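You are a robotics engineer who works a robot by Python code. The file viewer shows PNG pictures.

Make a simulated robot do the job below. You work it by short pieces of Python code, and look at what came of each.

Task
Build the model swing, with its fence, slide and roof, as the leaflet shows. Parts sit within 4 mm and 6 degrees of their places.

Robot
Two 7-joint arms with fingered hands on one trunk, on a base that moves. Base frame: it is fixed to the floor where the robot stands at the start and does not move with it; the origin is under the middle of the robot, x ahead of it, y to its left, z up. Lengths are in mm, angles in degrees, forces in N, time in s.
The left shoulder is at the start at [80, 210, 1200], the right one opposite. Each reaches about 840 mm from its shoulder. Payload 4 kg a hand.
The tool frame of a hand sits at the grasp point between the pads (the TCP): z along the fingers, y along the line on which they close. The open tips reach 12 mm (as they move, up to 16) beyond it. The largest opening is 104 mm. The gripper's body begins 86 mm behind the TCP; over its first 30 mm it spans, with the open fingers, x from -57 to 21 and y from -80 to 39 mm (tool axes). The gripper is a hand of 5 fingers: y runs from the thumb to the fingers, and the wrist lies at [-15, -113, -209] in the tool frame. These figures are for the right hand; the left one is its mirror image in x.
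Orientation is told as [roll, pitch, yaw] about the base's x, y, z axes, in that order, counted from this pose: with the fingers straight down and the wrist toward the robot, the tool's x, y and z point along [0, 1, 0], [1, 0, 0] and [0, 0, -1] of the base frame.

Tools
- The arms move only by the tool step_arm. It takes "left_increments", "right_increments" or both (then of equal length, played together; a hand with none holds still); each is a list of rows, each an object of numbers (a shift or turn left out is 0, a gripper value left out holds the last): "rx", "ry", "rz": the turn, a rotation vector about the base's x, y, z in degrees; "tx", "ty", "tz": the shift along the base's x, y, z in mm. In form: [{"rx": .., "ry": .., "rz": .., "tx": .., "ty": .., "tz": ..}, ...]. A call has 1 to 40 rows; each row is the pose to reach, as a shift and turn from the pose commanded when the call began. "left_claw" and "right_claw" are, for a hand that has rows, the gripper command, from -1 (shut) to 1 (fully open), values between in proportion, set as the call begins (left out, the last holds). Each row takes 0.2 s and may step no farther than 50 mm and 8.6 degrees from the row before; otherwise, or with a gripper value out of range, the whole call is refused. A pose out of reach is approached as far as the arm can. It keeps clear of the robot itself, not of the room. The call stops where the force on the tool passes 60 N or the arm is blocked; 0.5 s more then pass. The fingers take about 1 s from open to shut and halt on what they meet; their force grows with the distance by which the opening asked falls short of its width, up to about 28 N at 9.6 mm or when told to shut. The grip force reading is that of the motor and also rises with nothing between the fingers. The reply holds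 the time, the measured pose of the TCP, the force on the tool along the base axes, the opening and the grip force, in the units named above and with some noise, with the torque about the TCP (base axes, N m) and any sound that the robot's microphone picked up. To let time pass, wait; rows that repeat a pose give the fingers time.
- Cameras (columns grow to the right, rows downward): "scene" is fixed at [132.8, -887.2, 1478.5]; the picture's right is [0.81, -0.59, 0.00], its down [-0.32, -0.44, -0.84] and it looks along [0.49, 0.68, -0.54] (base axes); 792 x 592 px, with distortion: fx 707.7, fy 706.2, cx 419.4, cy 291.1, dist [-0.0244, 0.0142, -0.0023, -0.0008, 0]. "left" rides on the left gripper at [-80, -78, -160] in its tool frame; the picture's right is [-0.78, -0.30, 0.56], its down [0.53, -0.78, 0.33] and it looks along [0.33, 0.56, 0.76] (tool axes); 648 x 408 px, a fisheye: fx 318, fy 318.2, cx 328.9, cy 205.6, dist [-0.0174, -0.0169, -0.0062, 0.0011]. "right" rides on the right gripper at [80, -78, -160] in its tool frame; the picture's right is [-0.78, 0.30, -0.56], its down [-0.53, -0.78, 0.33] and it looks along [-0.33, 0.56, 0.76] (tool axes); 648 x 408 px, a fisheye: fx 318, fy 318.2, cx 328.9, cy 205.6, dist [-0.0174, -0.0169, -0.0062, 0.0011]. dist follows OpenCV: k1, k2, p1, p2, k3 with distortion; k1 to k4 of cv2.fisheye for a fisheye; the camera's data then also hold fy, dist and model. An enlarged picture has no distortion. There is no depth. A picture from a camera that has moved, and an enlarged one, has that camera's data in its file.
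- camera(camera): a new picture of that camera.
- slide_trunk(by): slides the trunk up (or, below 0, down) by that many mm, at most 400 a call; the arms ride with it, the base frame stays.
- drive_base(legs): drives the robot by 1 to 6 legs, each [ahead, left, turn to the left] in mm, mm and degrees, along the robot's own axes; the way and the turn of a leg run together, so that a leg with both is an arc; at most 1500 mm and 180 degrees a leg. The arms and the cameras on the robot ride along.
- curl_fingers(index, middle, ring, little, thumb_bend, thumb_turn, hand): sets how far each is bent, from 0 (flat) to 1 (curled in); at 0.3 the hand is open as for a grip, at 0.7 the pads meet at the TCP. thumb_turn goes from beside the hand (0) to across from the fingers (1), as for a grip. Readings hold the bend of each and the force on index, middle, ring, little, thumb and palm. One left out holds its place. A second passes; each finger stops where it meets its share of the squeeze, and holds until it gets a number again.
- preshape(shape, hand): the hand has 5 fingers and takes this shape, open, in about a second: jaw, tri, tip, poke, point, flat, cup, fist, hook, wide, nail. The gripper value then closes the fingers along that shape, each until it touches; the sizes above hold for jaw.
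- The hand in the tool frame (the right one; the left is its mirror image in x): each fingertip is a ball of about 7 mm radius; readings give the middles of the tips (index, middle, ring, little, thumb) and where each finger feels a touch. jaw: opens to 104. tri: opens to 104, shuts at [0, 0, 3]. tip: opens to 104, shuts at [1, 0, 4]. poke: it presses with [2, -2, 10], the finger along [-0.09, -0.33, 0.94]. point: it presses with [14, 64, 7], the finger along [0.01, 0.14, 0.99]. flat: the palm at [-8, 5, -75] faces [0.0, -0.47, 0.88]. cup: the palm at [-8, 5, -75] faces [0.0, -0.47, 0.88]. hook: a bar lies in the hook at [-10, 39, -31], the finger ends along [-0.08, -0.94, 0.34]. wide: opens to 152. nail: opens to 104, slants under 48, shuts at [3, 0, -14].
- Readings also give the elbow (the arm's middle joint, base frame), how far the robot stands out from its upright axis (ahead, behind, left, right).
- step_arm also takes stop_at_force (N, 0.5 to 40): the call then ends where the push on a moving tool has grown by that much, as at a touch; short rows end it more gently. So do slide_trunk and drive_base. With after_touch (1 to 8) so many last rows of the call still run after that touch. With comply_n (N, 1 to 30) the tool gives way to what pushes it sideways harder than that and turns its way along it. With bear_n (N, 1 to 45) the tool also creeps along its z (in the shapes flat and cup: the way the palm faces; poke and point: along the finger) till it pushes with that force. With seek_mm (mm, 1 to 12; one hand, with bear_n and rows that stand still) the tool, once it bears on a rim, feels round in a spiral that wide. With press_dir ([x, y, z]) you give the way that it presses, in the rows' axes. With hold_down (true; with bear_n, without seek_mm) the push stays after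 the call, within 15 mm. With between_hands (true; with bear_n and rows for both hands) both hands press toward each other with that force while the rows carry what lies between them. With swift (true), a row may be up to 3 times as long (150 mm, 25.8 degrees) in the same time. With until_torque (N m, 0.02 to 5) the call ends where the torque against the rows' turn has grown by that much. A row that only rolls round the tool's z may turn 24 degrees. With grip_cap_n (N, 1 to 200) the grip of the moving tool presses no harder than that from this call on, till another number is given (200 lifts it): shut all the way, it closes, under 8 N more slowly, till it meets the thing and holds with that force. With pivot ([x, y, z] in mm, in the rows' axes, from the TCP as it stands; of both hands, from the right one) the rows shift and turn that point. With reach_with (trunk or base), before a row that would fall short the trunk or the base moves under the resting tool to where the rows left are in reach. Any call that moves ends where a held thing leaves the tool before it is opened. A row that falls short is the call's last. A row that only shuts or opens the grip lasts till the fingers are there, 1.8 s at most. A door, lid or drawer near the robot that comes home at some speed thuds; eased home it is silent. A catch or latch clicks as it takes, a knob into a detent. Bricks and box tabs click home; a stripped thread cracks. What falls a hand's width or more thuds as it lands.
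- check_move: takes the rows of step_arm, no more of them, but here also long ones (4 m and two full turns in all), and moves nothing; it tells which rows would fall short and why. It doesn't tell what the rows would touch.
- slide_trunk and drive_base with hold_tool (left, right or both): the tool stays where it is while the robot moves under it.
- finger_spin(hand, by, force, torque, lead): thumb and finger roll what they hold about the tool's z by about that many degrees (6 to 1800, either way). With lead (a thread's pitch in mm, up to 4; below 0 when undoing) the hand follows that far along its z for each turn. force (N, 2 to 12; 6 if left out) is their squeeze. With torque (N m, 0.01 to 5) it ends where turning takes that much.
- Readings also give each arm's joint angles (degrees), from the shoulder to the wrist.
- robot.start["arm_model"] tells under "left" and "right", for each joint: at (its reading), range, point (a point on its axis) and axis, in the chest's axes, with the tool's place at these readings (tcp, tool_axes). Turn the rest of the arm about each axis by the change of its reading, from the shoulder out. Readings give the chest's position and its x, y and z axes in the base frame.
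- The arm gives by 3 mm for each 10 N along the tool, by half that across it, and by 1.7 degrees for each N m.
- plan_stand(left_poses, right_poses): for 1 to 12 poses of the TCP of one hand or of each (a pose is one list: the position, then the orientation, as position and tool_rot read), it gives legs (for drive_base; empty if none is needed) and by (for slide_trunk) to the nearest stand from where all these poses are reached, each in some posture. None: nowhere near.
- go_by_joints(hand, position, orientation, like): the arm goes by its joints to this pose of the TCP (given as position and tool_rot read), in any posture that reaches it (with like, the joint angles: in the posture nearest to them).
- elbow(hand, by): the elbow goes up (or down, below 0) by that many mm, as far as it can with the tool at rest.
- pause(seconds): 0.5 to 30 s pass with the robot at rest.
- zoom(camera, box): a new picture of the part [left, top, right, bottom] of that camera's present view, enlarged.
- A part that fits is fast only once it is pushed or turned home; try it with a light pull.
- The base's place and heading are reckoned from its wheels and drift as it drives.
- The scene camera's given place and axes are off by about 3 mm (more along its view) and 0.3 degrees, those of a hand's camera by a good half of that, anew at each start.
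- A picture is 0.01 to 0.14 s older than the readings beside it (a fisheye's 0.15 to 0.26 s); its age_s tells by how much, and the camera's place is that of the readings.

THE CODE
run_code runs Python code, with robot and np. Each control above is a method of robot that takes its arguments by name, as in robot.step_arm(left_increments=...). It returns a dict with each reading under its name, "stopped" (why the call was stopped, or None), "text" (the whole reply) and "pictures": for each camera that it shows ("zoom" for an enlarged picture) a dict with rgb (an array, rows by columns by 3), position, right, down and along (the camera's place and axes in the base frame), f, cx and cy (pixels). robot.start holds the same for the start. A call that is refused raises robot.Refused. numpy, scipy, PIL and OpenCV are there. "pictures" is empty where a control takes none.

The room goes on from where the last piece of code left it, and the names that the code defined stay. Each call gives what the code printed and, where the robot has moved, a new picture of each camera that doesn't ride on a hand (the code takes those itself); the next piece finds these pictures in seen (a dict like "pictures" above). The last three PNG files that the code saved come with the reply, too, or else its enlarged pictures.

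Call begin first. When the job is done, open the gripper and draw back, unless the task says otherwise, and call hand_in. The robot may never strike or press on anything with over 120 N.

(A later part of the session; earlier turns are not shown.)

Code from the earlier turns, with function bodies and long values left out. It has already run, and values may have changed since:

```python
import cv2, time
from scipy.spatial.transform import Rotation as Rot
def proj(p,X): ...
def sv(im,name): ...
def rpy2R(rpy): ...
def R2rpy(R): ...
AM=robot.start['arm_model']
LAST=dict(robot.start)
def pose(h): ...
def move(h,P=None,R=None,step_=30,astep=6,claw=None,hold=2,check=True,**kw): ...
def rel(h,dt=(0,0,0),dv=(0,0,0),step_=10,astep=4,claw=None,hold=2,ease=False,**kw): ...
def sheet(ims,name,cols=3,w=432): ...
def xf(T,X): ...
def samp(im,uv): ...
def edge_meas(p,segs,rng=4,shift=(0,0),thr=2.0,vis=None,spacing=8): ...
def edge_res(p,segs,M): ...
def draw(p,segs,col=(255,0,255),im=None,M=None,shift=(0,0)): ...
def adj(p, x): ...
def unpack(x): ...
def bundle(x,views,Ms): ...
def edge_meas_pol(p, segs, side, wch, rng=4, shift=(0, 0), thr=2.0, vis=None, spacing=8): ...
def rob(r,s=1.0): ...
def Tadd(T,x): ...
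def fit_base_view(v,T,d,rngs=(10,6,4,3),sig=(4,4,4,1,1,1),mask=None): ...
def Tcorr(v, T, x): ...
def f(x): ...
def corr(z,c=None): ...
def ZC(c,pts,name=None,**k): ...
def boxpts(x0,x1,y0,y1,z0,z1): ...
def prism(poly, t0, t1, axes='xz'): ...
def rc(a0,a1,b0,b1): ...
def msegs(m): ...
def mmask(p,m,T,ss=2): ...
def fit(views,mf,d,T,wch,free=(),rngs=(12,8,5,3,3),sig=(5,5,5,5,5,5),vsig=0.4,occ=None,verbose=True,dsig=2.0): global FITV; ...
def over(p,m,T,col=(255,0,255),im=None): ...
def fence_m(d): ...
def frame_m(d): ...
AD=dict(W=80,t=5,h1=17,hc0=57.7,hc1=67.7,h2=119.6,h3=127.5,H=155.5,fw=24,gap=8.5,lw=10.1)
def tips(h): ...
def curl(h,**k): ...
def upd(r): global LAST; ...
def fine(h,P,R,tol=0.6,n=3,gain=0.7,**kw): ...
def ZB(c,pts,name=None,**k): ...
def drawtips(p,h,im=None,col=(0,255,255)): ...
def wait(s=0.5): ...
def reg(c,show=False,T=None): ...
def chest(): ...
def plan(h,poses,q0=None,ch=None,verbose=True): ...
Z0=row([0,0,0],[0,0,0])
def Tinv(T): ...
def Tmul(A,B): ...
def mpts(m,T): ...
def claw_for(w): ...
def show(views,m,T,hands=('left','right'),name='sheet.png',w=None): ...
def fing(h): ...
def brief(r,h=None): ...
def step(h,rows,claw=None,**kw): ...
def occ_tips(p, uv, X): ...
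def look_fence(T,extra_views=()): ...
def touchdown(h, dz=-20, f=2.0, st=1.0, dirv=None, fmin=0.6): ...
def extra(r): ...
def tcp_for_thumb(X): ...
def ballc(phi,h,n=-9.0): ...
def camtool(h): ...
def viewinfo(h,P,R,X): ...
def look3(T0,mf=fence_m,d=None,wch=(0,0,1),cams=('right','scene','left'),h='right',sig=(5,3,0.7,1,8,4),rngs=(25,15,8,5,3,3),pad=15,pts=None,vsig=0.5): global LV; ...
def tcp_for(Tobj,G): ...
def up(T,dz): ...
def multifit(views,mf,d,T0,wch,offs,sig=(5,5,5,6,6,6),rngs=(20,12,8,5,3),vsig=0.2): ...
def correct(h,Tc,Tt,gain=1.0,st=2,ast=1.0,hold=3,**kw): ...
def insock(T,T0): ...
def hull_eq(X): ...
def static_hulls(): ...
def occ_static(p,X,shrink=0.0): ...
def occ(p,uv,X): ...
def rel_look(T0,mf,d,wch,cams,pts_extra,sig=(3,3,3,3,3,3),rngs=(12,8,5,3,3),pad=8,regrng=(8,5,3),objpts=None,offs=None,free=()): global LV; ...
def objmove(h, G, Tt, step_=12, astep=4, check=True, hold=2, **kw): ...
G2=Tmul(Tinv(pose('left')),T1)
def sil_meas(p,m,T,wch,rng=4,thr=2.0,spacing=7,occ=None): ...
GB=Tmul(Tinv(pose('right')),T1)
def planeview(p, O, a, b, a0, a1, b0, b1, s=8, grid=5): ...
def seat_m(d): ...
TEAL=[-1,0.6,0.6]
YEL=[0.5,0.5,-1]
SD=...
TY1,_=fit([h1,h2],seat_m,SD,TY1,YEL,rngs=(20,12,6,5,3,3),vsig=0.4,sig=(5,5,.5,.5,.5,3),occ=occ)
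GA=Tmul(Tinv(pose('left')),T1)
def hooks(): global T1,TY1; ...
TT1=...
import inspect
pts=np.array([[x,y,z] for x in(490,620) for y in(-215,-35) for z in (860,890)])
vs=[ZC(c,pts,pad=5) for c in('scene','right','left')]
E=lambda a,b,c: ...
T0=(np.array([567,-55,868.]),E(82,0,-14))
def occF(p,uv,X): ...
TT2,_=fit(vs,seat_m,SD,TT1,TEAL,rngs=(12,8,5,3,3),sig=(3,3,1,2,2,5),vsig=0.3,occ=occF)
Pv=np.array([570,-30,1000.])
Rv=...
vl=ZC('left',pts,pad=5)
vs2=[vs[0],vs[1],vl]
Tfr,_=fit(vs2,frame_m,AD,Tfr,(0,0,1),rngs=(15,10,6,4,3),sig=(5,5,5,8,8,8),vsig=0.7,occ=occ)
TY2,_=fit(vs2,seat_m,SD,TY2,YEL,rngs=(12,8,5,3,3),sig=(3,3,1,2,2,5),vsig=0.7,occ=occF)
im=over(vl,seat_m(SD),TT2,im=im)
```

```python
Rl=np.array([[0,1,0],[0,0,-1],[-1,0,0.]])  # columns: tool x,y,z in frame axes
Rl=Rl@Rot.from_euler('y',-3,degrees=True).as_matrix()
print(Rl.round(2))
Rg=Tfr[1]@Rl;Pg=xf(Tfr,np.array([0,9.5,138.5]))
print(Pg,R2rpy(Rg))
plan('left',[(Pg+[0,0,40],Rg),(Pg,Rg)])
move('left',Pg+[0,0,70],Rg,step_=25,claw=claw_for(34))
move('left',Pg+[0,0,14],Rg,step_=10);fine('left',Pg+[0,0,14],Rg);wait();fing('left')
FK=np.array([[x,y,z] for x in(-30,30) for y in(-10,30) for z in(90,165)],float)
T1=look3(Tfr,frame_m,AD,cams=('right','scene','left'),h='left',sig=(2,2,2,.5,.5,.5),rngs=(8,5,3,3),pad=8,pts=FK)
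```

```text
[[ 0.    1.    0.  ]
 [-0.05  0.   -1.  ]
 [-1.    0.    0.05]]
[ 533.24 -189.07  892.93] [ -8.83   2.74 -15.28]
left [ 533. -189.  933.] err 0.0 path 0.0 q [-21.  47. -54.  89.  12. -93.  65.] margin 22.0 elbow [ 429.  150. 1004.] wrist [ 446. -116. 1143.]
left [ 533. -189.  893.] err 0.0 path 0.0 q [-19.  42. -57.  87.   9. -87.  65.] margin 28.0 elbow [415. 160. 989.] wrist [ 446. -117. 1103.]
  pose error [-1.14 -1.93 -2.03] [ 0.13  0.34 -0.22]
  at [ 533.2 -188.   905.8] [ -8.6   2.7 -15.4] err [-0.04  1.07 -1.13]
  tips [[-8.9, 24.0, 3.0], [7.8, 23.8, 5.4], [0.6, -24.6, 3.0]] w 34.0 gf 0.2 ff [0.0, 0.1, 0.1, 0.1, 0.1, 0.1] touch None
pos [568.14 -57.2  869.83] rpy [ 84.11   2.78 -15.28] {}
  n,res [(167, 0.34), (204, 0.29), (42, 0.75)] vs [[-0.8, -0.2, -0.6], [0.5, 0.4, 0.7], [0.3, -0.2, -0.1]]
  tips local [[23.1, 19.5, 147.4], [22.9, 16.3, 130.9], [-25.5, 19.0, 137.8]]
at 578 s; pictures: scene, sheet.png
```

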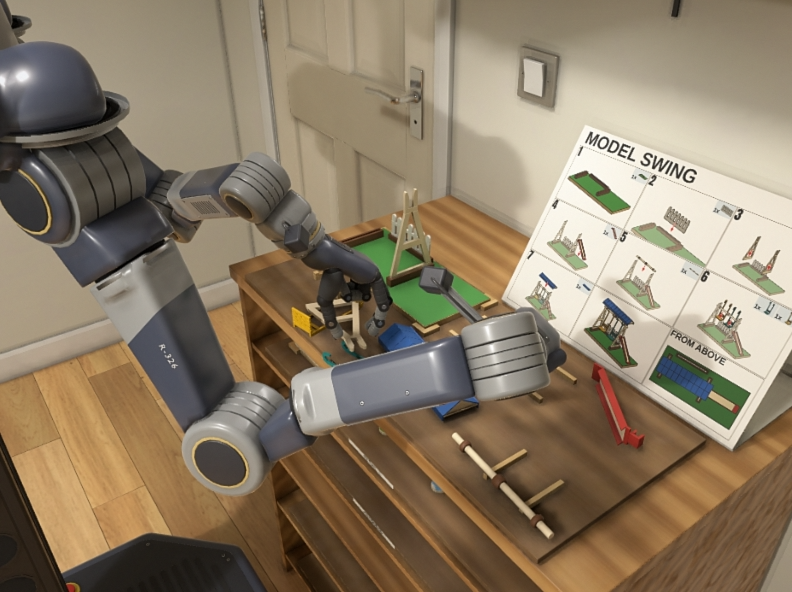

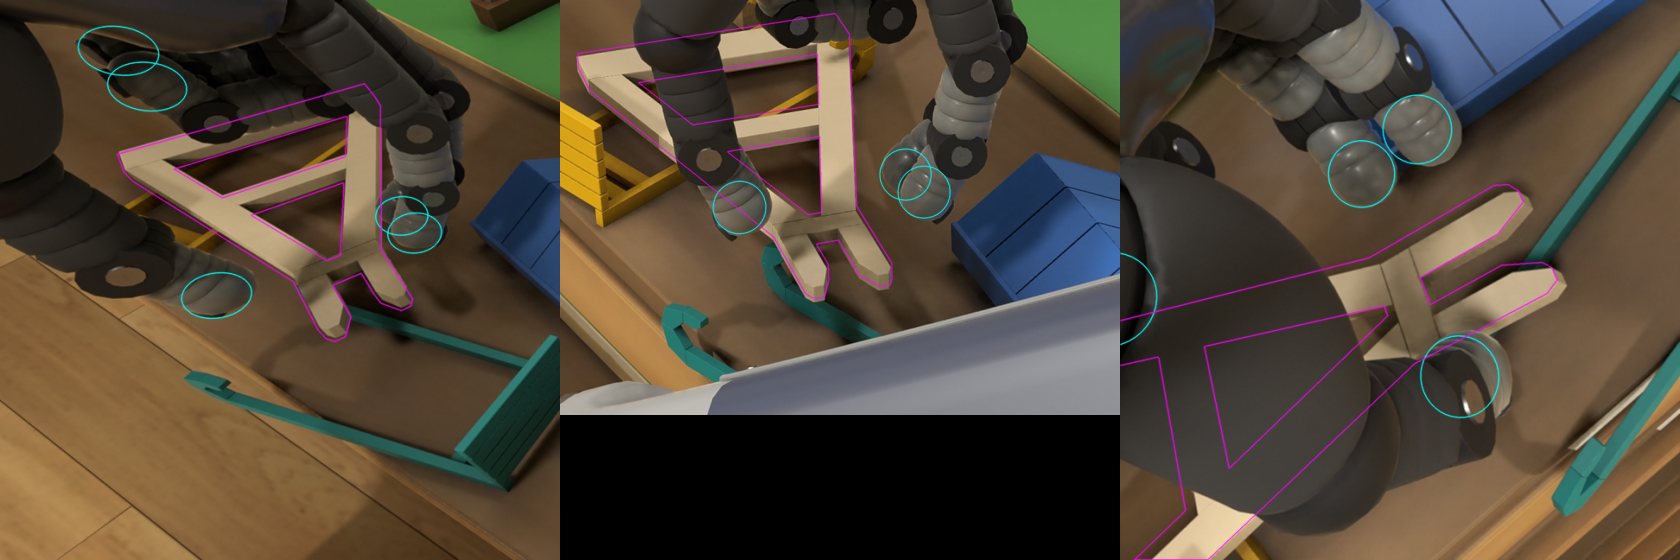

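```python
Tfr=T1
P,R=pose('left');Pt=P+Tfr[1]@np.array([1.0,-12.8,0])
r=rel('left',Pt-P,step_=2,hold=3);fine('left',Pt,R);wait();fing('left');print(LAST['left_mean force'])
T1=look3(Tfr,frame_m,AD,cams=('right','scene','left'),h='left',sig=(2,2,2,.5,.5,.5),rngs=(8,5,3,3),pad=8,pts=FK)
```

```text
at [ 532.9 -189.6  892.5] [ -8.6   2.7 -15.4] err [-0.42 -0.23 -0.73]
  tips [[-8.9, 24.0, 3.0], [7.8, 23.8, 5.4], [0.6, -24.6, 3.0]] w 34.0 gf 0.2 ff [0.0, 0.0, 0.1, 0.0, 0.1, 0.0] touch None
[0.05, -0.1, -0.33]
pos [568.01 -56.78 869.3 ] rpy [ 84.19   2.8  -15.23] {}
  n,res [(136, 0.35), (164, 0.37), (70, 0.75)] vs [[-0.9, -0.4, -0.8], [0.2, 0.3, 0.4], [0.7, 0.0, 0.4]]
  tips local [[23.7, 6.7, 148.2], [23.6, 3.5, 131.6], [-24.8, 6.1, 138.5]]
at 584 s; pictures: scene, sheet.png
```

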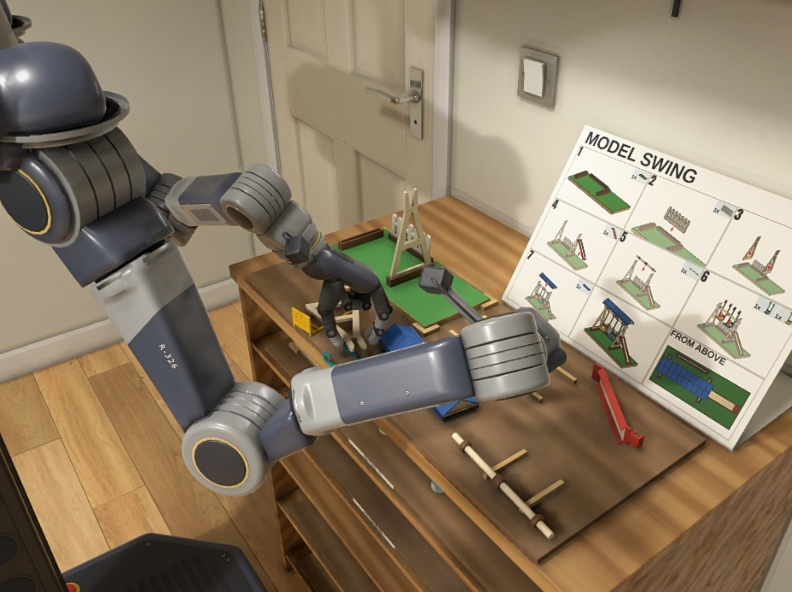

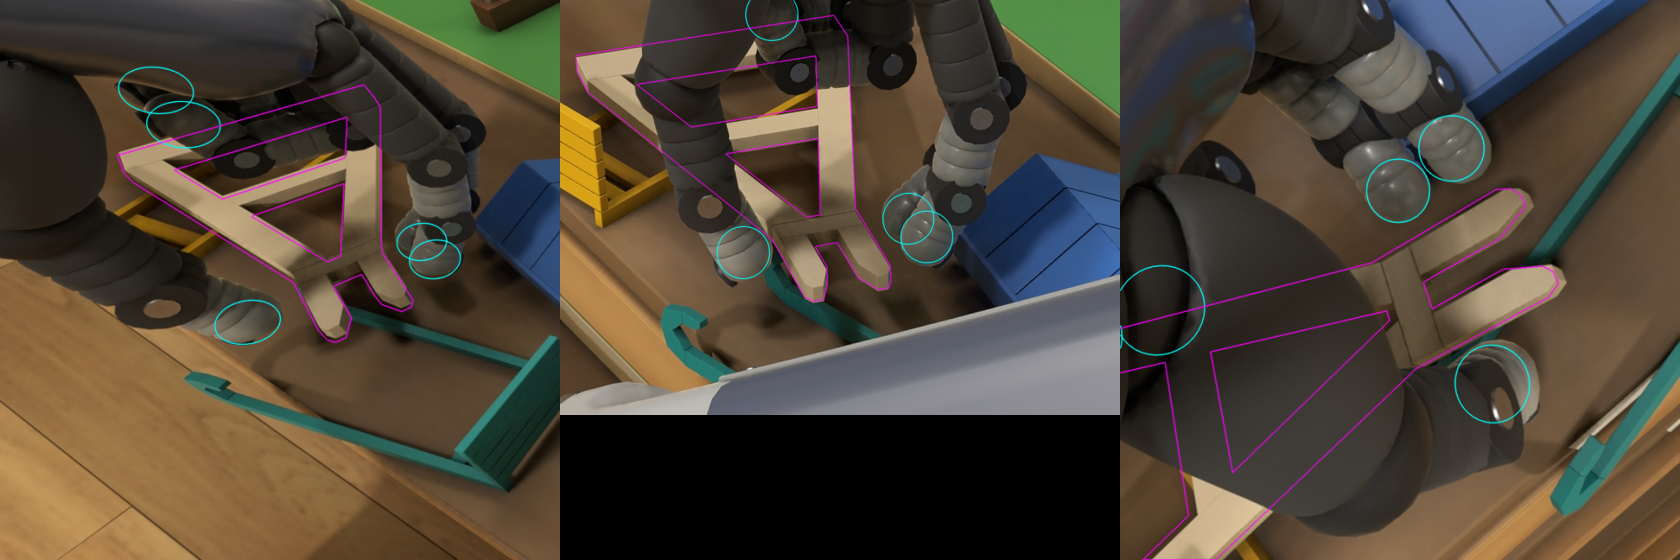

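```python
r=step('left',[Z0]*8,claw=-1,grip_cap_n=5);print(r['stopped']);wait();fing('left');print(LAST['left_mean force'])
T1=look3(Tfr,frame_m,AD,cams=('right','scene','left'),h='left',sig=(2,2,2,2,3,2),rngs=(10,8,5,3,3),pad=8)
```

```text
None
  tips [[-7.8, 1.6, 4.8], [9.7, 7.9, 3.0], [0.2, -9.9, 1.9]] w 2.8 gf 0.0 ff [0.3, 0.0, 0.0, 0.0, 0.0, 0.1] touch None
[-0.18, 0.27, 0.58]
pos [569.39 -58.83 869.64] rpy [ 84.64   0.1  -15.2 ] {}
  n,res [(9, 0.54), (22, 0.65), (4, 0.82)] vs [[0.0, 0.0, 0.0], [-0.1, 0.1, 0.0], [0.0, 0.0, -0.0]]
  tips local [[0.3, 5.8, 145.4], [6.7, 6.4, 127.8], [-11.0, 8.8, 137.3]]
at 588 s; pictures: scene, sheet.png
```

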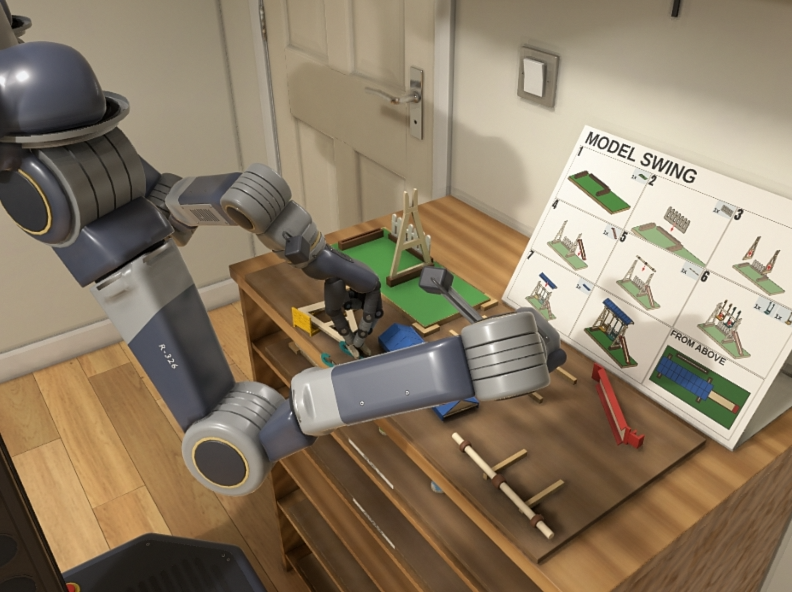

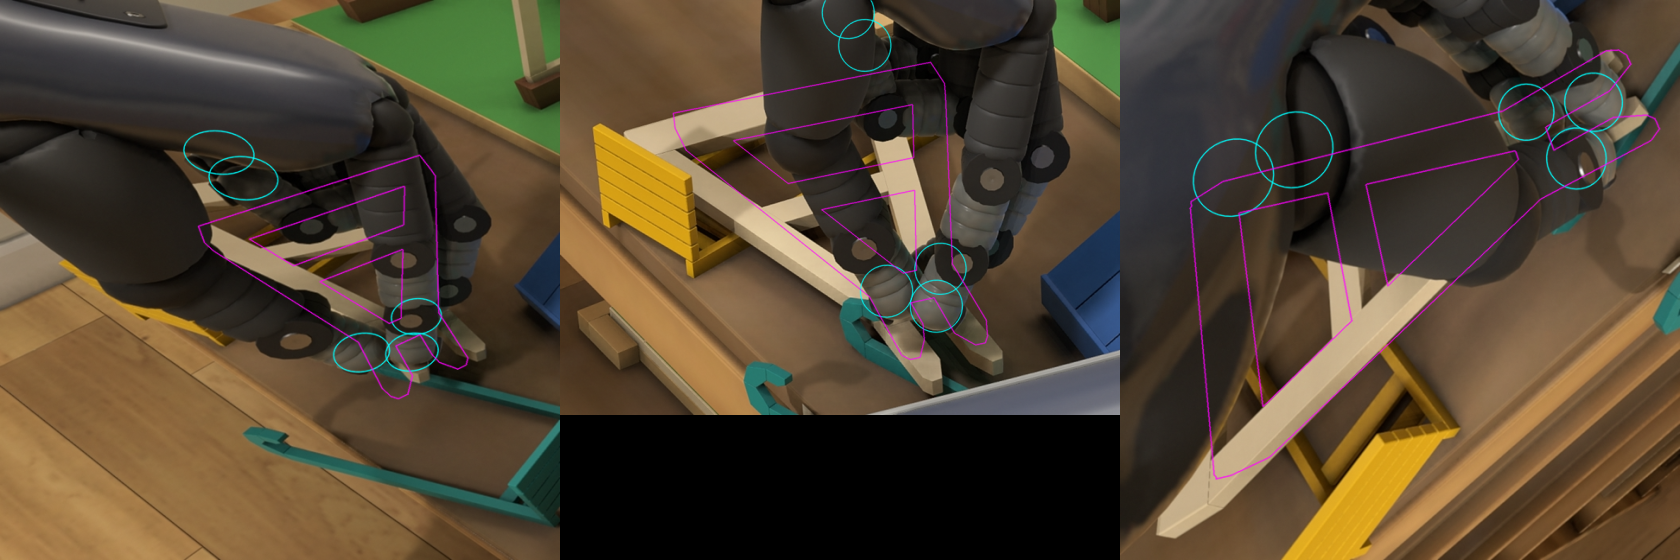

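```python
vpre=[ZC(c,pts,pad=5) for c in('scene',)]
r=rel('left',(0,0,15),step_=2.5);fing('left')
r=rel('left',(0,0,40),step_=10);fing('left')
move('left',Pv,Rv,step_=25,claw=claw_for(34));wait();wait()
vs=[ZC(c,pts,pad=5) for c in('scene','right','left')]
for i,v in enumerate(vs): sv(v['rgb'],'v%d.png'%i)
```

```text
! stopped in row 1 (left hand): the held thing left the tool; the commanded pose is now the measured one
  tips [[-9.4, 2.6, 3.2], [8.8, 4.9, 2.5], [0.3, -5.3, 1.7]] w 0.0 gf 5.0 ff [0.0, 0.0, 0.0, 0.0, 0.0, 0.0] touch None
  tips [[-9.4, 2.6, 3.2], [9.3, 4.4, 3.5], [0.3, -5.3, 1.7]] w 0.0 gf 5.1 ff [0.0, 0.0, 0.0, 0.0, 0.0, 0.1] touch None
  pose error [ 1.7 -0.5 -1. ] [-0.1   0.02  0.  ]
at 594 s; pictures: scene, v0.png, v1.png, v2.png
```

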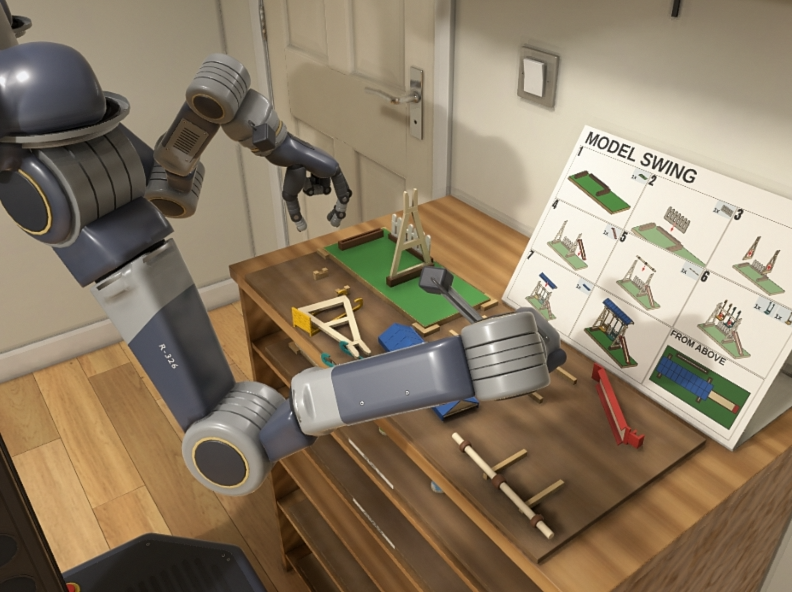

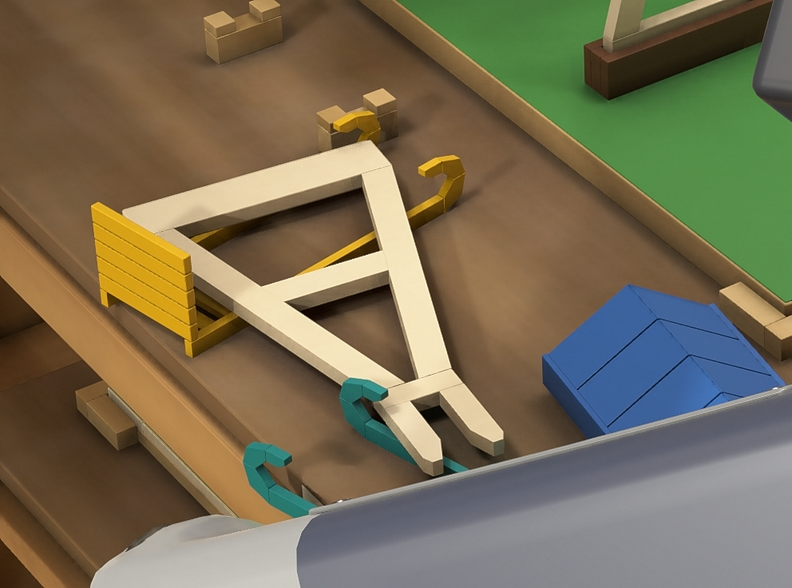

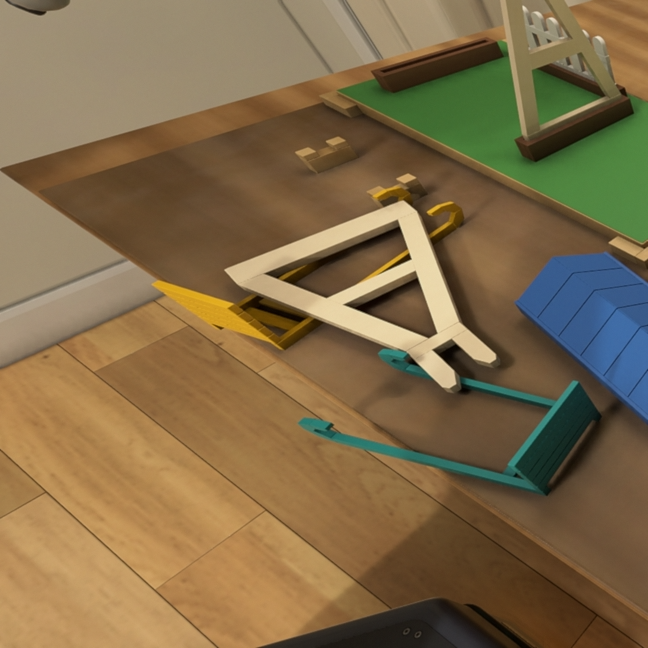

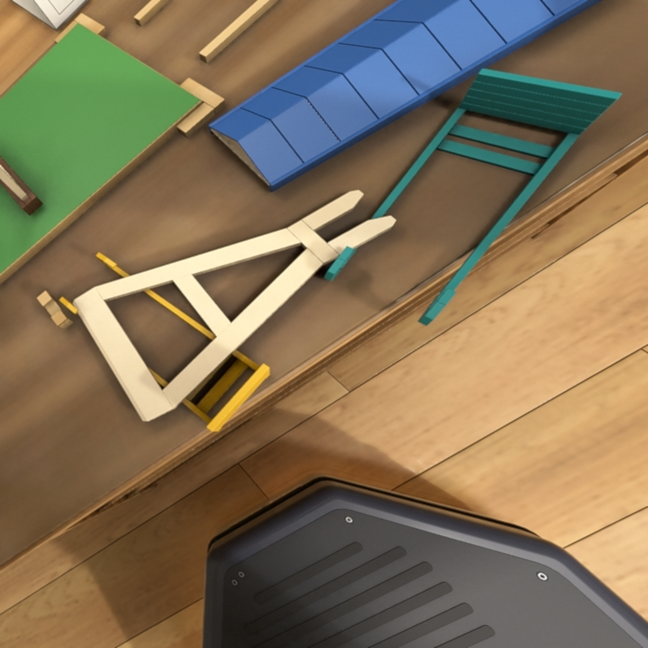

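```python
T0=(np.array([552,-55,878.]),E(93,0,-6))
Tfr=multifit(vs,frame_m,AD,T0,(0,0,1),[(0,0,0,0,0,0),(0,0,-5,-2,0,0),(3,0,0,0,5,3),(-3,0,0,0,-5,-3),(0,3,0,3,0,0),(0,-3,0,-3,0,0)],sig=(8,8,8,10,10,10),vsig=0.5)
TY2,_=fit(vs,seat_m,SD,TY2,YEL,rngs=(12,8,5,3,3),sig=(3,3,1,2,2,5),vsig=0.5,occ=occF)
TT2,_=fit(vs,seat_m,SD,TT2,TEAL,rngs=(20,12,8,5,3,3),sig=(3,3,3,6,6,5),vsig=0.5,occ=occF)
ims=[]
for i,v in enumerate(vs):
    im=over(v,frame_m(AD),Tfr);im=over(v,seat_m(SD),TY2,im=im);im=over(v,seat_m(SD),TT2,im=im);ims.append(im)
sheet(ims,'sheet.png',3,640)
for nm,T_ in(('Y',TY2),('T',TT2)):
    for s in(1,-1):
        P=np.array([[-4.75,s*18.5,92],[-4.75,s*18.5,99],[0,s*18.5,103.7],[0,s*18.5,108],[-8.3,s*18.5,99],[4.75,s*18.5,99],[4.75,s*18.5,50],[4.75,s*18.5,0],[-25,s*20,2.5]])
        print(nm,s,xf(Tinv(Tfr),xf(T_,P)).round(1).tolist());print('    w',xf(T_,P).round(1).tolist())
print(xf(Tfr,np.array([[-40,-2.5,2],[40,-2.5,2],[-12,-2.5,152],[12,-2.5,152],[0,0,63.]])))
a=ZC('scene',xf(Tfr,FK),pad=5);b=ZC('right',xf(Tfr,FK),pad=5);c_=ZC('left',xf(Tfr,FK),pad=5);sheet([a['rgb'],b['rgb'],c_['rgb']],'v1.png',3,640)
```

```text
[615, 614, 613, 610, 610, 609]
pos [554.   -51.76 869.51] rpy [90.24  0.03 -6.79] {}
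  n,res [(249, 0.28), (230, 0.27), (257, 0.46)] vs [[0.0, 0.3, 0.4], [-1.2, -0.5, -0.8], [1.2, 0.1, 0.4]]
pos [498.07 -93.27 871.13] rpy [-62.03  89.88 -49.69] {}
  n,res [(94, 0.27), (94, 0.26), (154, 0.87)] vs [[0.2, 0.3, 0.6], [-1.0, -0.5, -0.8], [0.8, 0.2, 0.1]]
pos [ 532.13 -272.59  869.67] rpy [-9.53 89.27 95.89] {}
  n,res [(44, 0.32), (128, 0.37), (232, 0.56)] vs [[-0.3, 0.6, 0.5], [-1.2, -0.6, -0.6], [1.4, 0.0, 0.1]]
Y 1 [[30.2, 6.4, 0.2], [36.8, 6.4, -2.1], [41.3, 1.7, -3.6], [45.3, 1.7, -5.0], [36.8, 10.0, -2.1], [36.9, -3.1, -2.1], [-9.4, -3.1, 14.0], [-56.7, -3.1, 30.4], [-54.9, 26.7, 28.0]]
    w [[584.0, -55.5, 875.9], [590.8, -54.0, 875.9], [595.4, -53.0, 871.2], [599.6, -52.1, 871.2], [590.8, -54.0, 879.5], [590.8, -54.1, 866.4], [543.0, -64.5, 866.4], [494.1, -75.2, 866.3], [496.2, -73.2, 896.1]]
Y -1 [[42.3, 6.7, 35.1], [49.0, 6.7, 32.8], [53.4, 1.9, 31.3], [57.5, 1.9, 29.9], [48.9, 10.2, 32.8], [49.0, -2.8, 32.9], [2.7, -2.8, 48.9], [-44.6, -2.9, 65.3], [-41.8, 26.9, 65.8]]
    w [[591.9, -91.7, 876.0], [598.7, -90.2, 876.0], [603.3, -89.2, 871.3], [607.5, -88.3, 871.3], [598.7, -90.2, 879.6], [598.7, -90.2, 866.5], [550.9, -100.7, 866.5], [502.0, -111.4, 866.4], [504.8, -112.2, 896.2]]
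T 1 [[-47.5, 6.6, 143.7], [-50.2, 6.6, 137.3], [-51.9, 1.9, 132.9], [-53.6, 2.0, 128.9], [-50.1, 10.2, 137.3], [-50.2, -2.9, 137.2], [-31.6, -3.3, 182.5], [-12.7, -3.7, 228.8], [-15.0, 26.1, 227.3]]
    w [[489.8, -188.9, 875.5], [488.0, -182.1, 875.6], [486.7, -177.6, 870.9], [485.6, -173.4, 871.0], [488.0, -182.2, 879.2], [488.0, -182.0, 866.1], [501.0, -229.3, 865.5], [514.3, -277.4, 864.9], [512.2, -275.8, 894.7]]
T -1 [[-13.3, 6.6, 129.7], [-15.9, 6.7, 123.3], [-17.7, 2.0, 118.9], [-19.3, 2.0, 114.9], [-15.9, 10.2, 123.3], [-15.9, -2.8, 123.2], [2.6, -3.2, 168.5], [21.5, -3.7, 214.8], [22.0, 26.1, 212.2]]
    w [[525.5, -179.0, 875.6], [523.6, -172.3, 875.7], [522.4, -167.7, 871.0], [521.2, -163.6, 871.1], [523.6, -172.3, 879.3], [523.6, -172.2, 866.2], [536.7, -219.4, 865.6], [550.0, -267.6, 865.0], [550.8, -265.2, 894.7]]
[[ 514.04  -49.    867.03]
 [ 593.48  -58.46  866.98]
 [ 524.11 -201.26  866.4 ]
 [ 547.94 -204.1   866.38]
 [ 546.55 -114.32  869.26]]
at 594 s; pictures: sheet.png, v1.png
```

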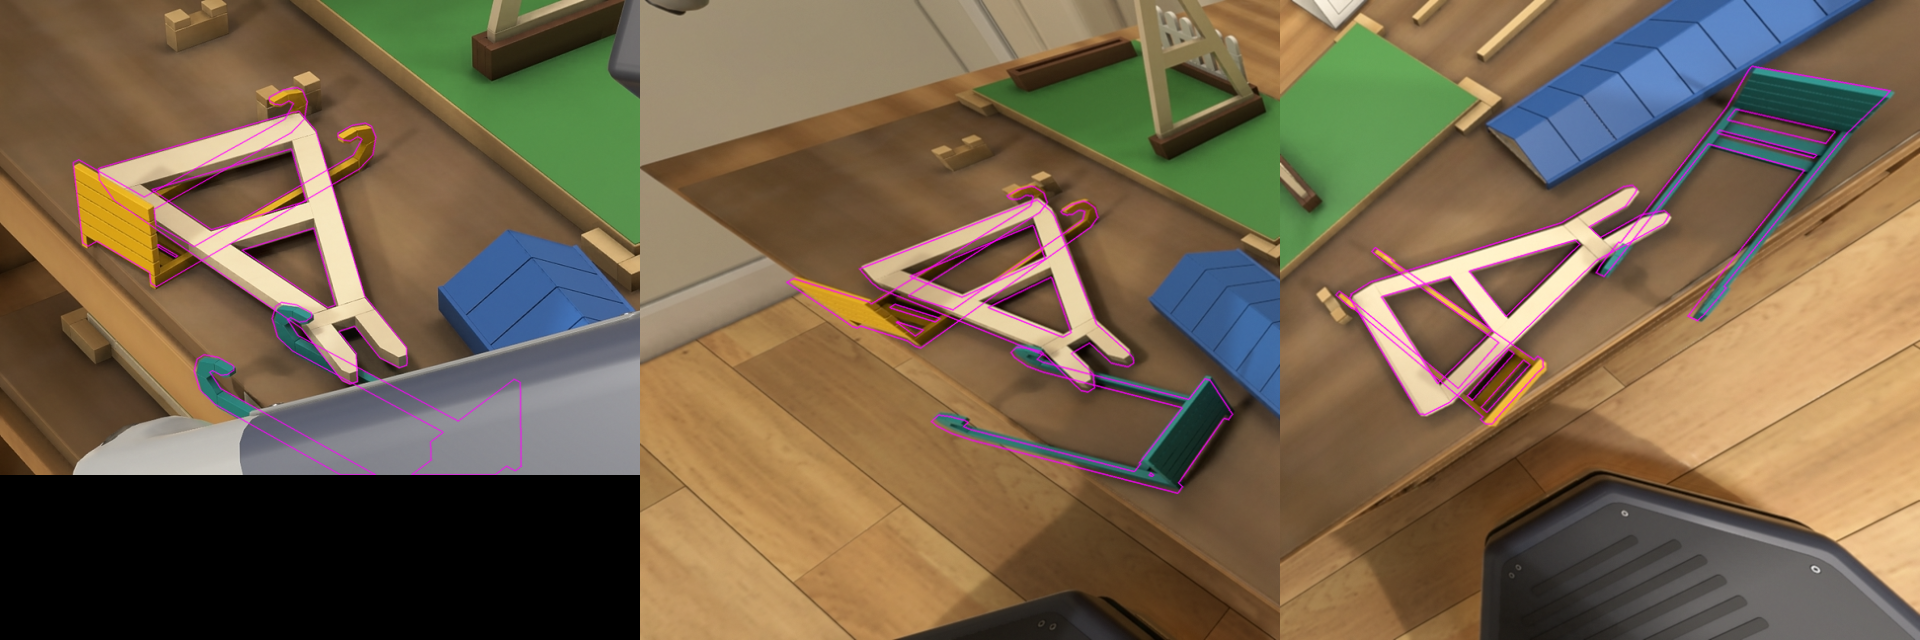

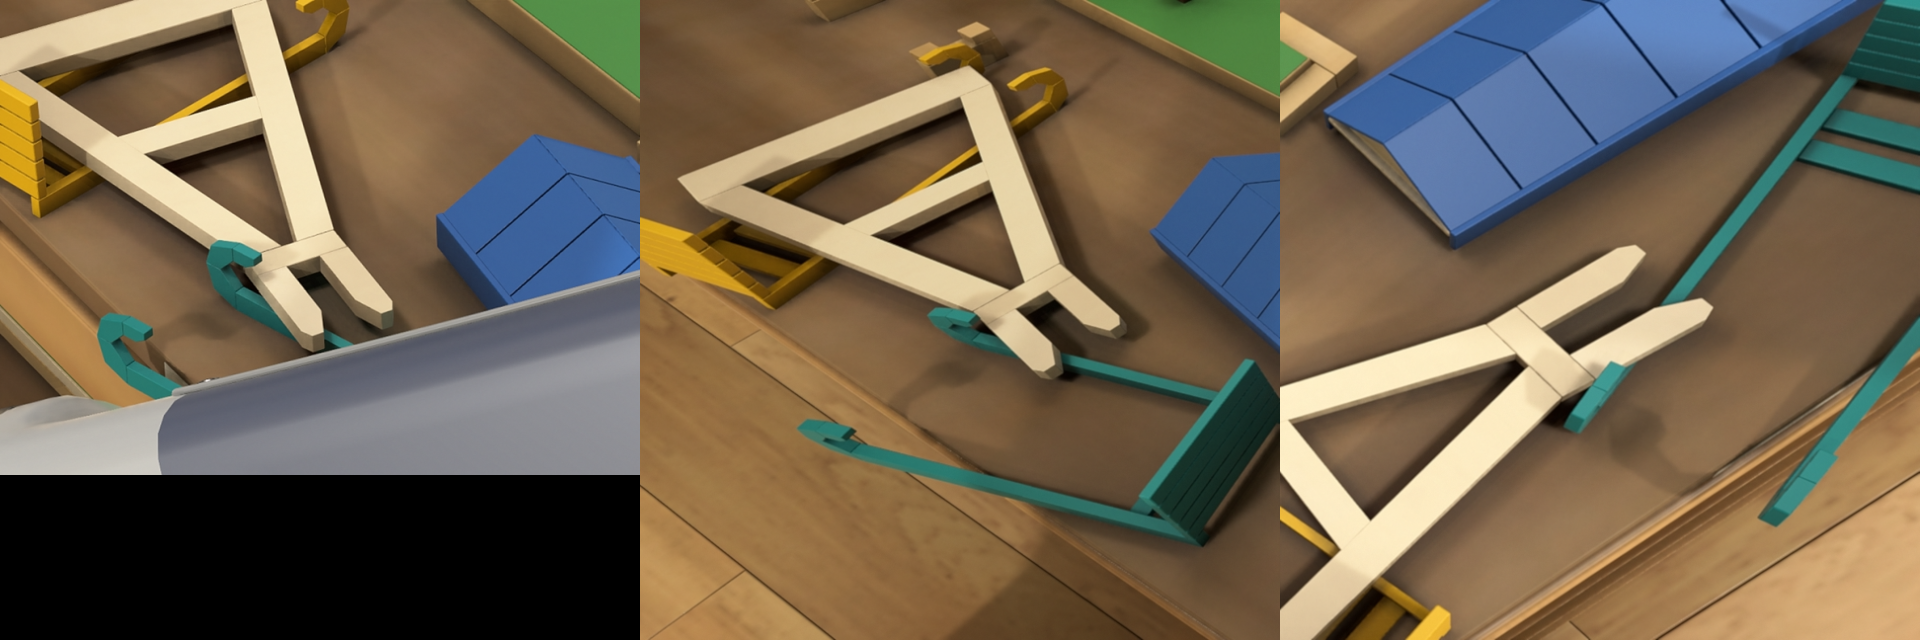

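```python
sc=seen['scene'];Pn=np.array([540,0,1010.]);d=Pn-sc['position'];d/=np.linalg.norm(d)
x=d;y=np.cross([0,0,-1.],x);y/=np.linalg.norm(y);z=np.cross(x,y);Rn=np.stack([x,y,z],1);print(R2rpy(Rn))
plan('left',[(Pn,Rn)])
move('left',Pn,Rn,step_=25)
def prof(name=None,s=8):
    P,R=pose('left');v=ZC('scene',xf((P,R),np.array([[0,y,z] for y in(-45,45) for z in(-45,20)],float)),pad=3)
    ys=np.arange(-45,45,1/s);zs=np.arange(-42,20,1/s);Y,Z=np.meshgrid(ys,zs)
    uv=proj(v,xf((P,R),np.stack([np.full(Y.size,-2.),Y.ravel(),Z.ravel()],1))).astype(np.float32)
    im=np.ascontiguousarray(cv2.remap(v['rgb'],uv[:,0].reshape(Y.shape),uv[:,1].reshape(Y.shape),cv2.INTER_CUBIC))
    im=np.clip((im/255.)**0.65*255,0,255).astype(np.uint8);ov=im.copy()
    for a in range(-40,45,10): cv2.line(ov,(int((a+45)*s),0),(int((a+45)*s),im.shape[0]),(255,255,255),1);cv2.putText(im,str(a),(int((a+45)*s)-8,12),0,0.4,(0,255,255),1)
    for a in range(-40,20,10): cv2.line(ov,(0,int((a+42)*s)),(im.shape[1],int((a+42)*s)),(255,255,255),1);cv2.putText(im,str(a),(2,int((a+42)*s)+4),0,0.4,(0,255,255),1)
    im=cv2.addWeighted(ov,0.3,im,0.7,0)
    for i in(0,4):
        t=LAST['left_fingertips'][i];cv2.circle(im,(int((t[1]+45)*s),int((t[2]+42)*s)),7*s,(0,255,255),1)
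    return im
ims=[]
step('left',[Z0]*4,claw=claw_for(18),grip_cap_n=200);wait();wait();fing('left');ims.append(prof())
upd(robot.preshape(shape='nail',hand='left'))
for w in(44,24,10):
    step('left',[Z0]*6,claw=claw_for(w));wait();wait();fing('left');print(LAST['left_fingertips']);ims.append(prof())
sheet(ims,'sheet.png',2,720)
```

```text
[-25.64   0.   -24.65]
left [ 540.    0. 1010.] err 0.0 path 0.0 q [ 18.  30. -39. 120.  39. -98.  29.] margin 17.0 elbow [352. 263. 948.] wrist [ 480.  142. 1192.]
  tips [[-8.0, 16.9, 3.7], [8.7, 16.5, 4.7], [0.5, -17.2, 2.8]] w 17.9 gf 0.0 ff [0.0, 0.0, 0.0, 0.0, 0.1, 0.0] touch None
  tips [[-0.2, 28.6, -12.3], [8.8, -3.7, -47.0], [-0.5, -29.9, -15.2]] w 44.1 gf 0.0 ff [0.1, 0.0, 0.1, 0.1, 0.0, 0.1] touch None
[[-0.2, 28.6, -12.3], [8.8, -3.7, -47.0], [24.7, -7.0, -54.9], [35.7, -8.5, -61.5], [-0.5, -29.9, -15.2]]
  tips [[-3.1, 19.7, -13.1], [8.8, -3.7, -47.0], [-3.2, -20.2, -14.9]] w 23.5 gf 0.3 ff [0.0, 0.0, 0.1, 0.0, 0.0, 0.0] touch None
[[-3.1, 19.7, -13.1], [8.8, -3.7, -47.0], [24.7, -7.0, -54.9], [36.8, -7.9, -61.3], [-3.2, -20.2, -14.9]]
  tips [[-2.4, 12.9, -14.4], [8.8, -3.7, -47.0], [-3.2, -13.0, -14.4]] w 11.3 gf 0.0 ff [0.0, 0.0, 0.0, 0.0, 0.0, 0.1] touch None
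[[-2.4, 12.9, -14.4], [8.8, -3.7, -47.0], [25.5, -7.1, -55.8], [36.6, -8.2, -62.0], [-3.2, -13.0, -14.4]]
at 609 s; pictures: scene, sheet.png
```

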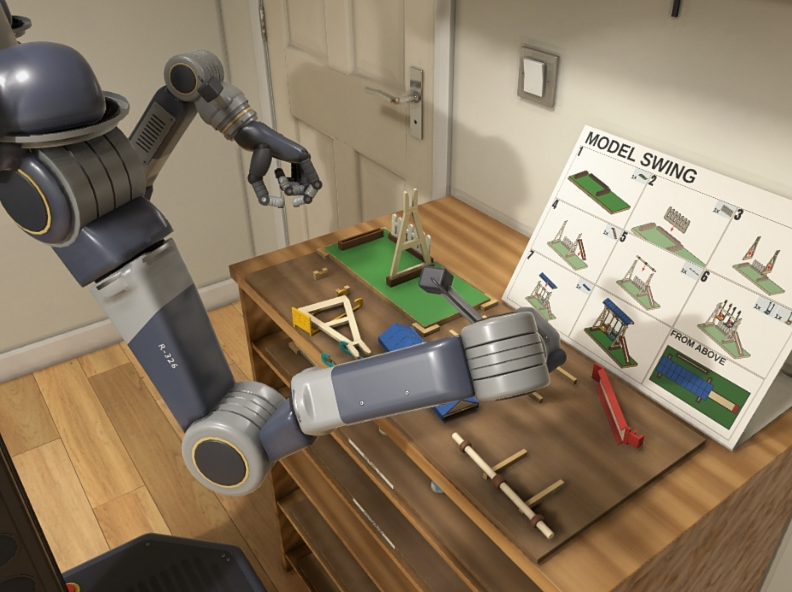

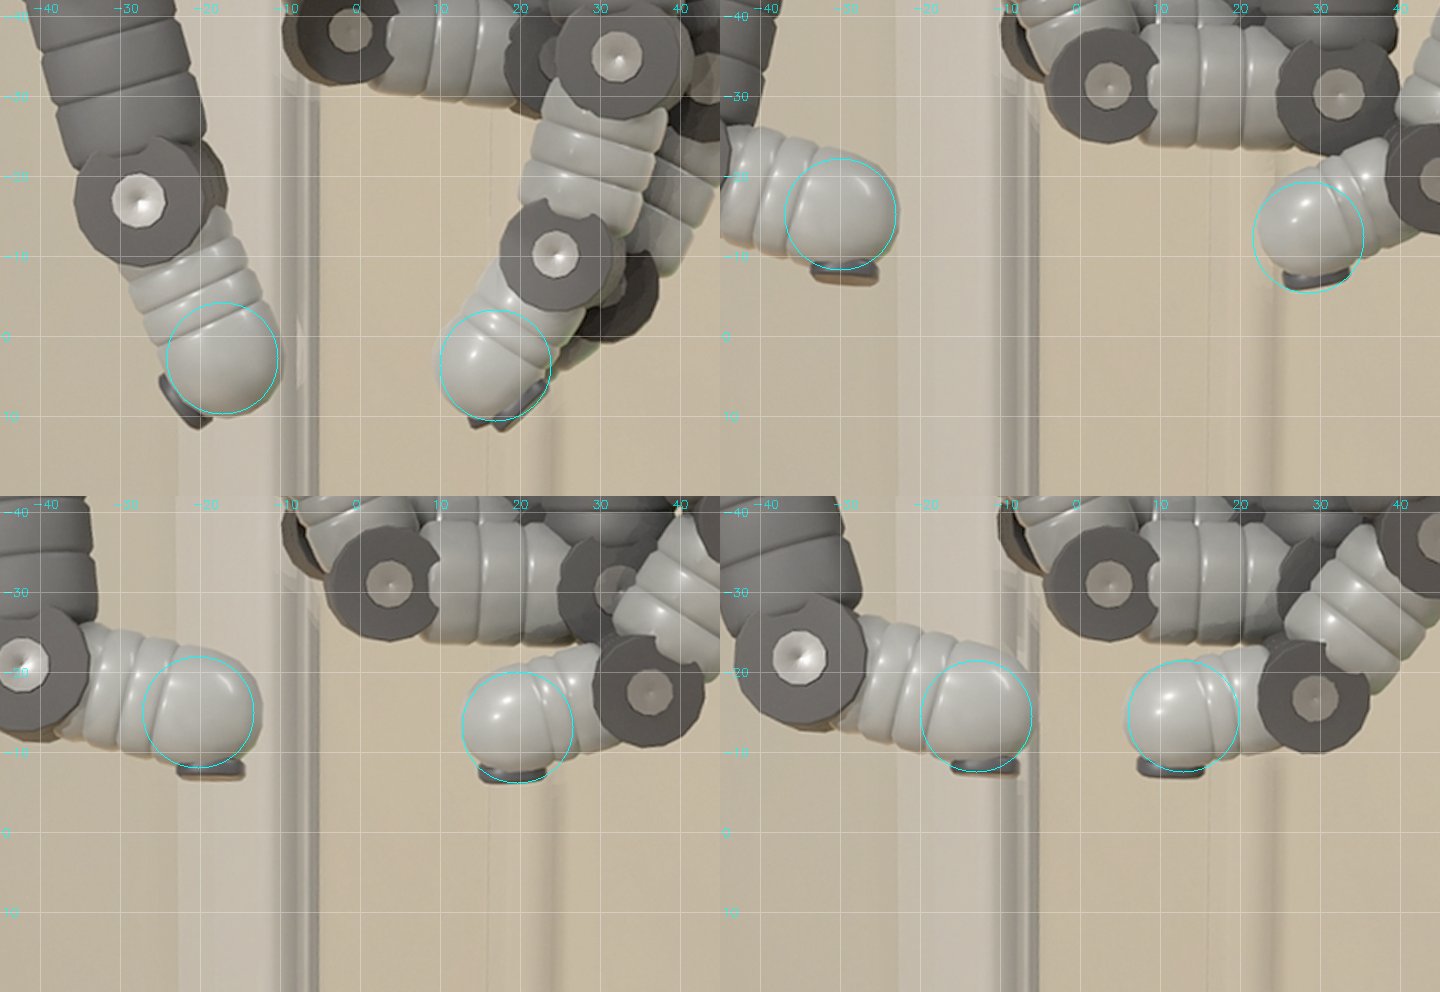

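```python
print(np.array(AM['right']['range']).tolist(),np.array(AM['left']['range']).tolist())
def seat_grip(Ts,xs=-14.,tilt=0.):
    # tool z along seat +x, tool y along seat +z (thumb under the plate)
    Rl=np.array([[0,0,1],[0,0,0],[0,1,0.]]);Rl[:,0]=np.cross(Rl[:,1],Rl[:,2])
    R=Ts[1]@Rl@Rot.from_euler('x',tilt,degrees=True).as_matrix()
    return xf(Ts,np.array([xs,0,1.25]))-R[:,2]*3.5,R
Pg,Rg=seat_grip(TT2);print(Pg,R2rpy(Rg),LAST['right_joint angles'])
plan('right',[(np.array([560,-330,1000.]),rpy2R([0,0,60])),(Pg+[0,0,60],Rg),(Pg,Rg),(np.array([525,-348,888.]),rpy2R([0,0,90]))])
```

```text
[[-107.0, 107.0], [-66.0, 124.0], [-147.0, 147.0], [2.0, 147.0], [-164.0, 164.0], [-115.0, 115.0], [-172.0, 172.0]] [[-107.0, 107.0], [-66.0, 124.0], [-147.0, 147.0], [2.0, 147.0], [-164.0, 164.0], [-115.0, 115.0], [-172.0, 172.0]]
[ 531.82 -271.6   887.19] [ -0.12  -0.72 105.43] [60.9, 34.5, -12.7, 81.3, 63.9, -101.3, -30.4]
right [ 560. -330. 1000.] err 0.0 path 0.0 q [  62.   45.  -33.   97.   72. -115.  -52.] margin 0.0 elbow [ 311. -393.  994.] wrist [ 516. -436. 1209.]
right [ 532. -272.  947.] err 0.0 path 0.0 q [  64.   50.  -58.   91.   88. -115.  -82.] margin 0.0 elbow [ 312. -419. 1019.] wrist [ 577. -380. 1155.]
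right [ 532. -272.  887.] err 0.0 path 0.0 q [  66.   45.  -64.   87.   80. -110.  -90.] margin 5.0 elbow [ 293. -404.  998.] wrist [ 577. -380. 1095.]
right [ 525. -348.  888.] err 0.0 path 0.0 q [  76.   45.  -60.   84.   79. -110.  -90.] margin 5.0 elbow [ 260. -414.  999.] wrist [ 540. -462. 1097.]
at 609 s; pictures: none, as the robot has not moved
```

```python
move('left',Pv,Rv,step_=25,claw=claw_for(34))
move('right',np.array([560,-330,975.]),rpy2R([0,0,60]),step_=25,claw=claw_for(20))
move('right',Pg+[0,0,55],Rg,step_=20)
move('right',Pg+[0,0,24],Rg,step_=8);fine('right',Pg+[0,0,24],Rg);wait();fing('right')
SP=np.array([[x,y,z] for x in(-45,10) for y in(-25,25) for z in(-20,40)],float)
T1=look3(TT2,seat_m,SD,wch=TEAL,cams=('right','scene','left'),h='right',sig=(2,2,1,1,1,2),rngs=(8,5,3,3),pad=8,pts=SP)
```

```text
pose error [1.7 1.2 0.2] [-0.1   0.02  0.  ]
  pose error [0.98 1.5  1.51] [ 0.02  0.23 -0.22]
  pose error [ 0.08 -0.2  -2.49] [-0.09 -0.11  0.17]
  at [ 531.6 -271.8  911.9] [ -0.3  -0.6 105.2] err [-0.22 -0.2   0.71]
  tips [[8.0, 16.9, 3.8], [-9.2, 16.8, 3.8], [-1.4, -17.8, 3.2]] w 19.4 gf 0.1 ff [0.1, 0.1, 0.0, 0.0, 0.0, 0.0] touch None
pos [ 532.12 -272.43  870.13] rpy [-6.55 89.01 99.06] {}
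  n,res [(95, 0.55), (94, 0.68), (85, 0.38)] vs [[-0.3, -0.7, -0.7], [-0.4, 0.7, 0.5], [0.7, -0.1, 0.1]]
  tips local [[-37.8, 8.1, 18.5], [-37.9, -9.1, 18.3], [-38.7, -1.1, -16.3]]
at 622 s; pictures: scene, sheet.png
```

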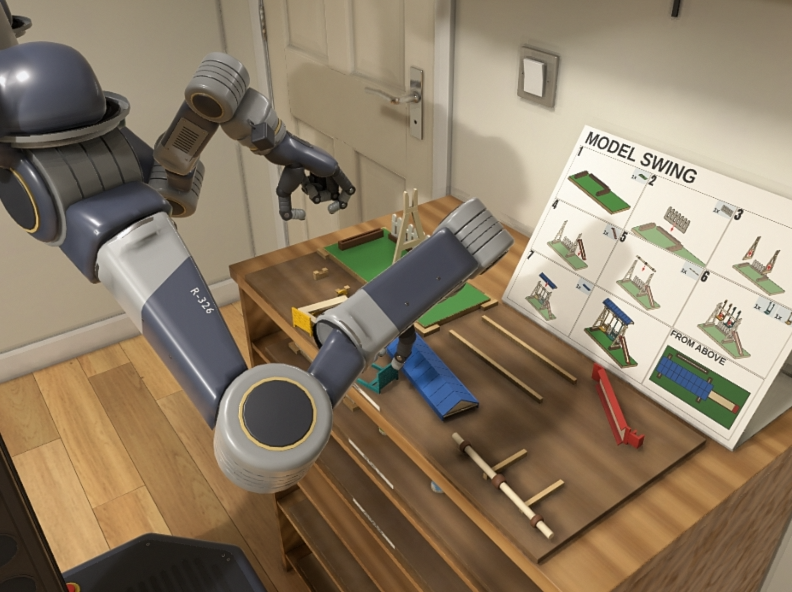

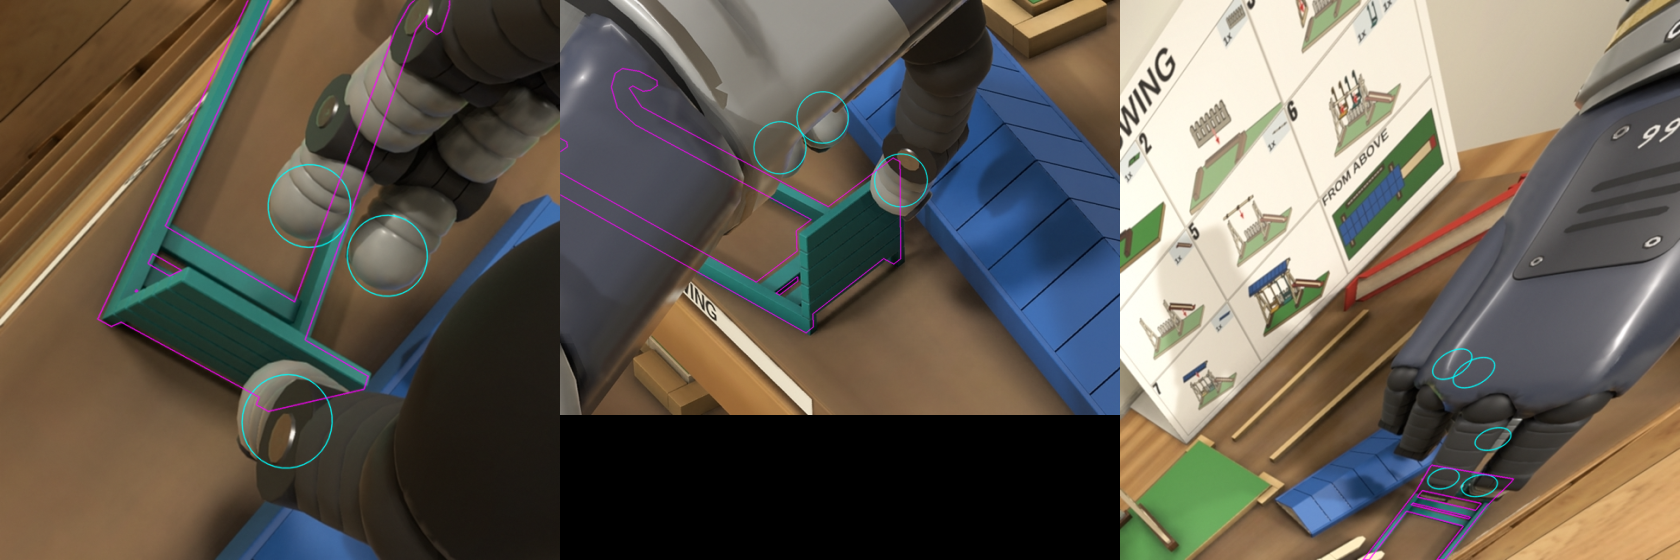

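```python
TT2=T1
Pg,Rg=seat_grip(TT2,-14,5);print(Pg,R2rpy(Rg))
move('right',Pg+[0,0,20],Rg,step_=8)
move('right',Pg,Rg,step_=4,stop_at_force=4);fine('right',Pg,Rg);wait();fing('right')
r=step('right',[Z0]*8,claw=-1,grip_cap_n=3);print(r['stopped']);wait();fing('right');print(LAST['right_mean force'])
T1=look3(TT2,seat_m,SD,wch=TEAL,cams=('right','scene','left'),h='right',sig=(2,2,2,4,4,4),rngs=(20,12,8,5,3,3),pad=12)
```

```text
[ 531.75 -271.23  887.64] [ -0.11   4.02 105.61]
  at [ 531.7 -271.5  887.9] [  0.2   3.9 105.8] err [-0.05 -0.27  0.26]
  tips [[8.0, 16.9, 3.8], [-9.2, 16.8, 3.8], [-1.4, -17.8, 3.2]] w 19.4 gf 0.1 ff [0.0, 0.0, 0.0, 0.0, 0.0, 0.0] touch None
None
  tips [[8.9, 5.1, 4.1], [-8.0, 5.0, 4.2], [-0.4, -9.7, 3.4]] w 0.0 gf 2.5 ff [1.6, 1.6, 0.1, 0.0, 3.2, 0.1] touch [[8.1, -0.4, 3.6], [-8.1, 0.5, 4.2], None, None, [-0.2, -3.6, 2.9]]
[-0.68, -0.33, -0.09]
pos [ 531.61 -272.82  869.77] rpy [  78.51   88.63 -174.8 ] {}
  n,res [(88, 0.35), (68, 0.86), (111, 0.44)] vs [[-0.1, -0.1, -0.1], [-0.6, 0.3, 0.0], [0.7, -0.3, 0.1]]
  tips local [[-13.5, 8.7, 6.3], [-13.7, -8.2, 6.0], [-15.4, -0.4, -8.5]]
at 632 s; pictures: scene, sheet.png
```

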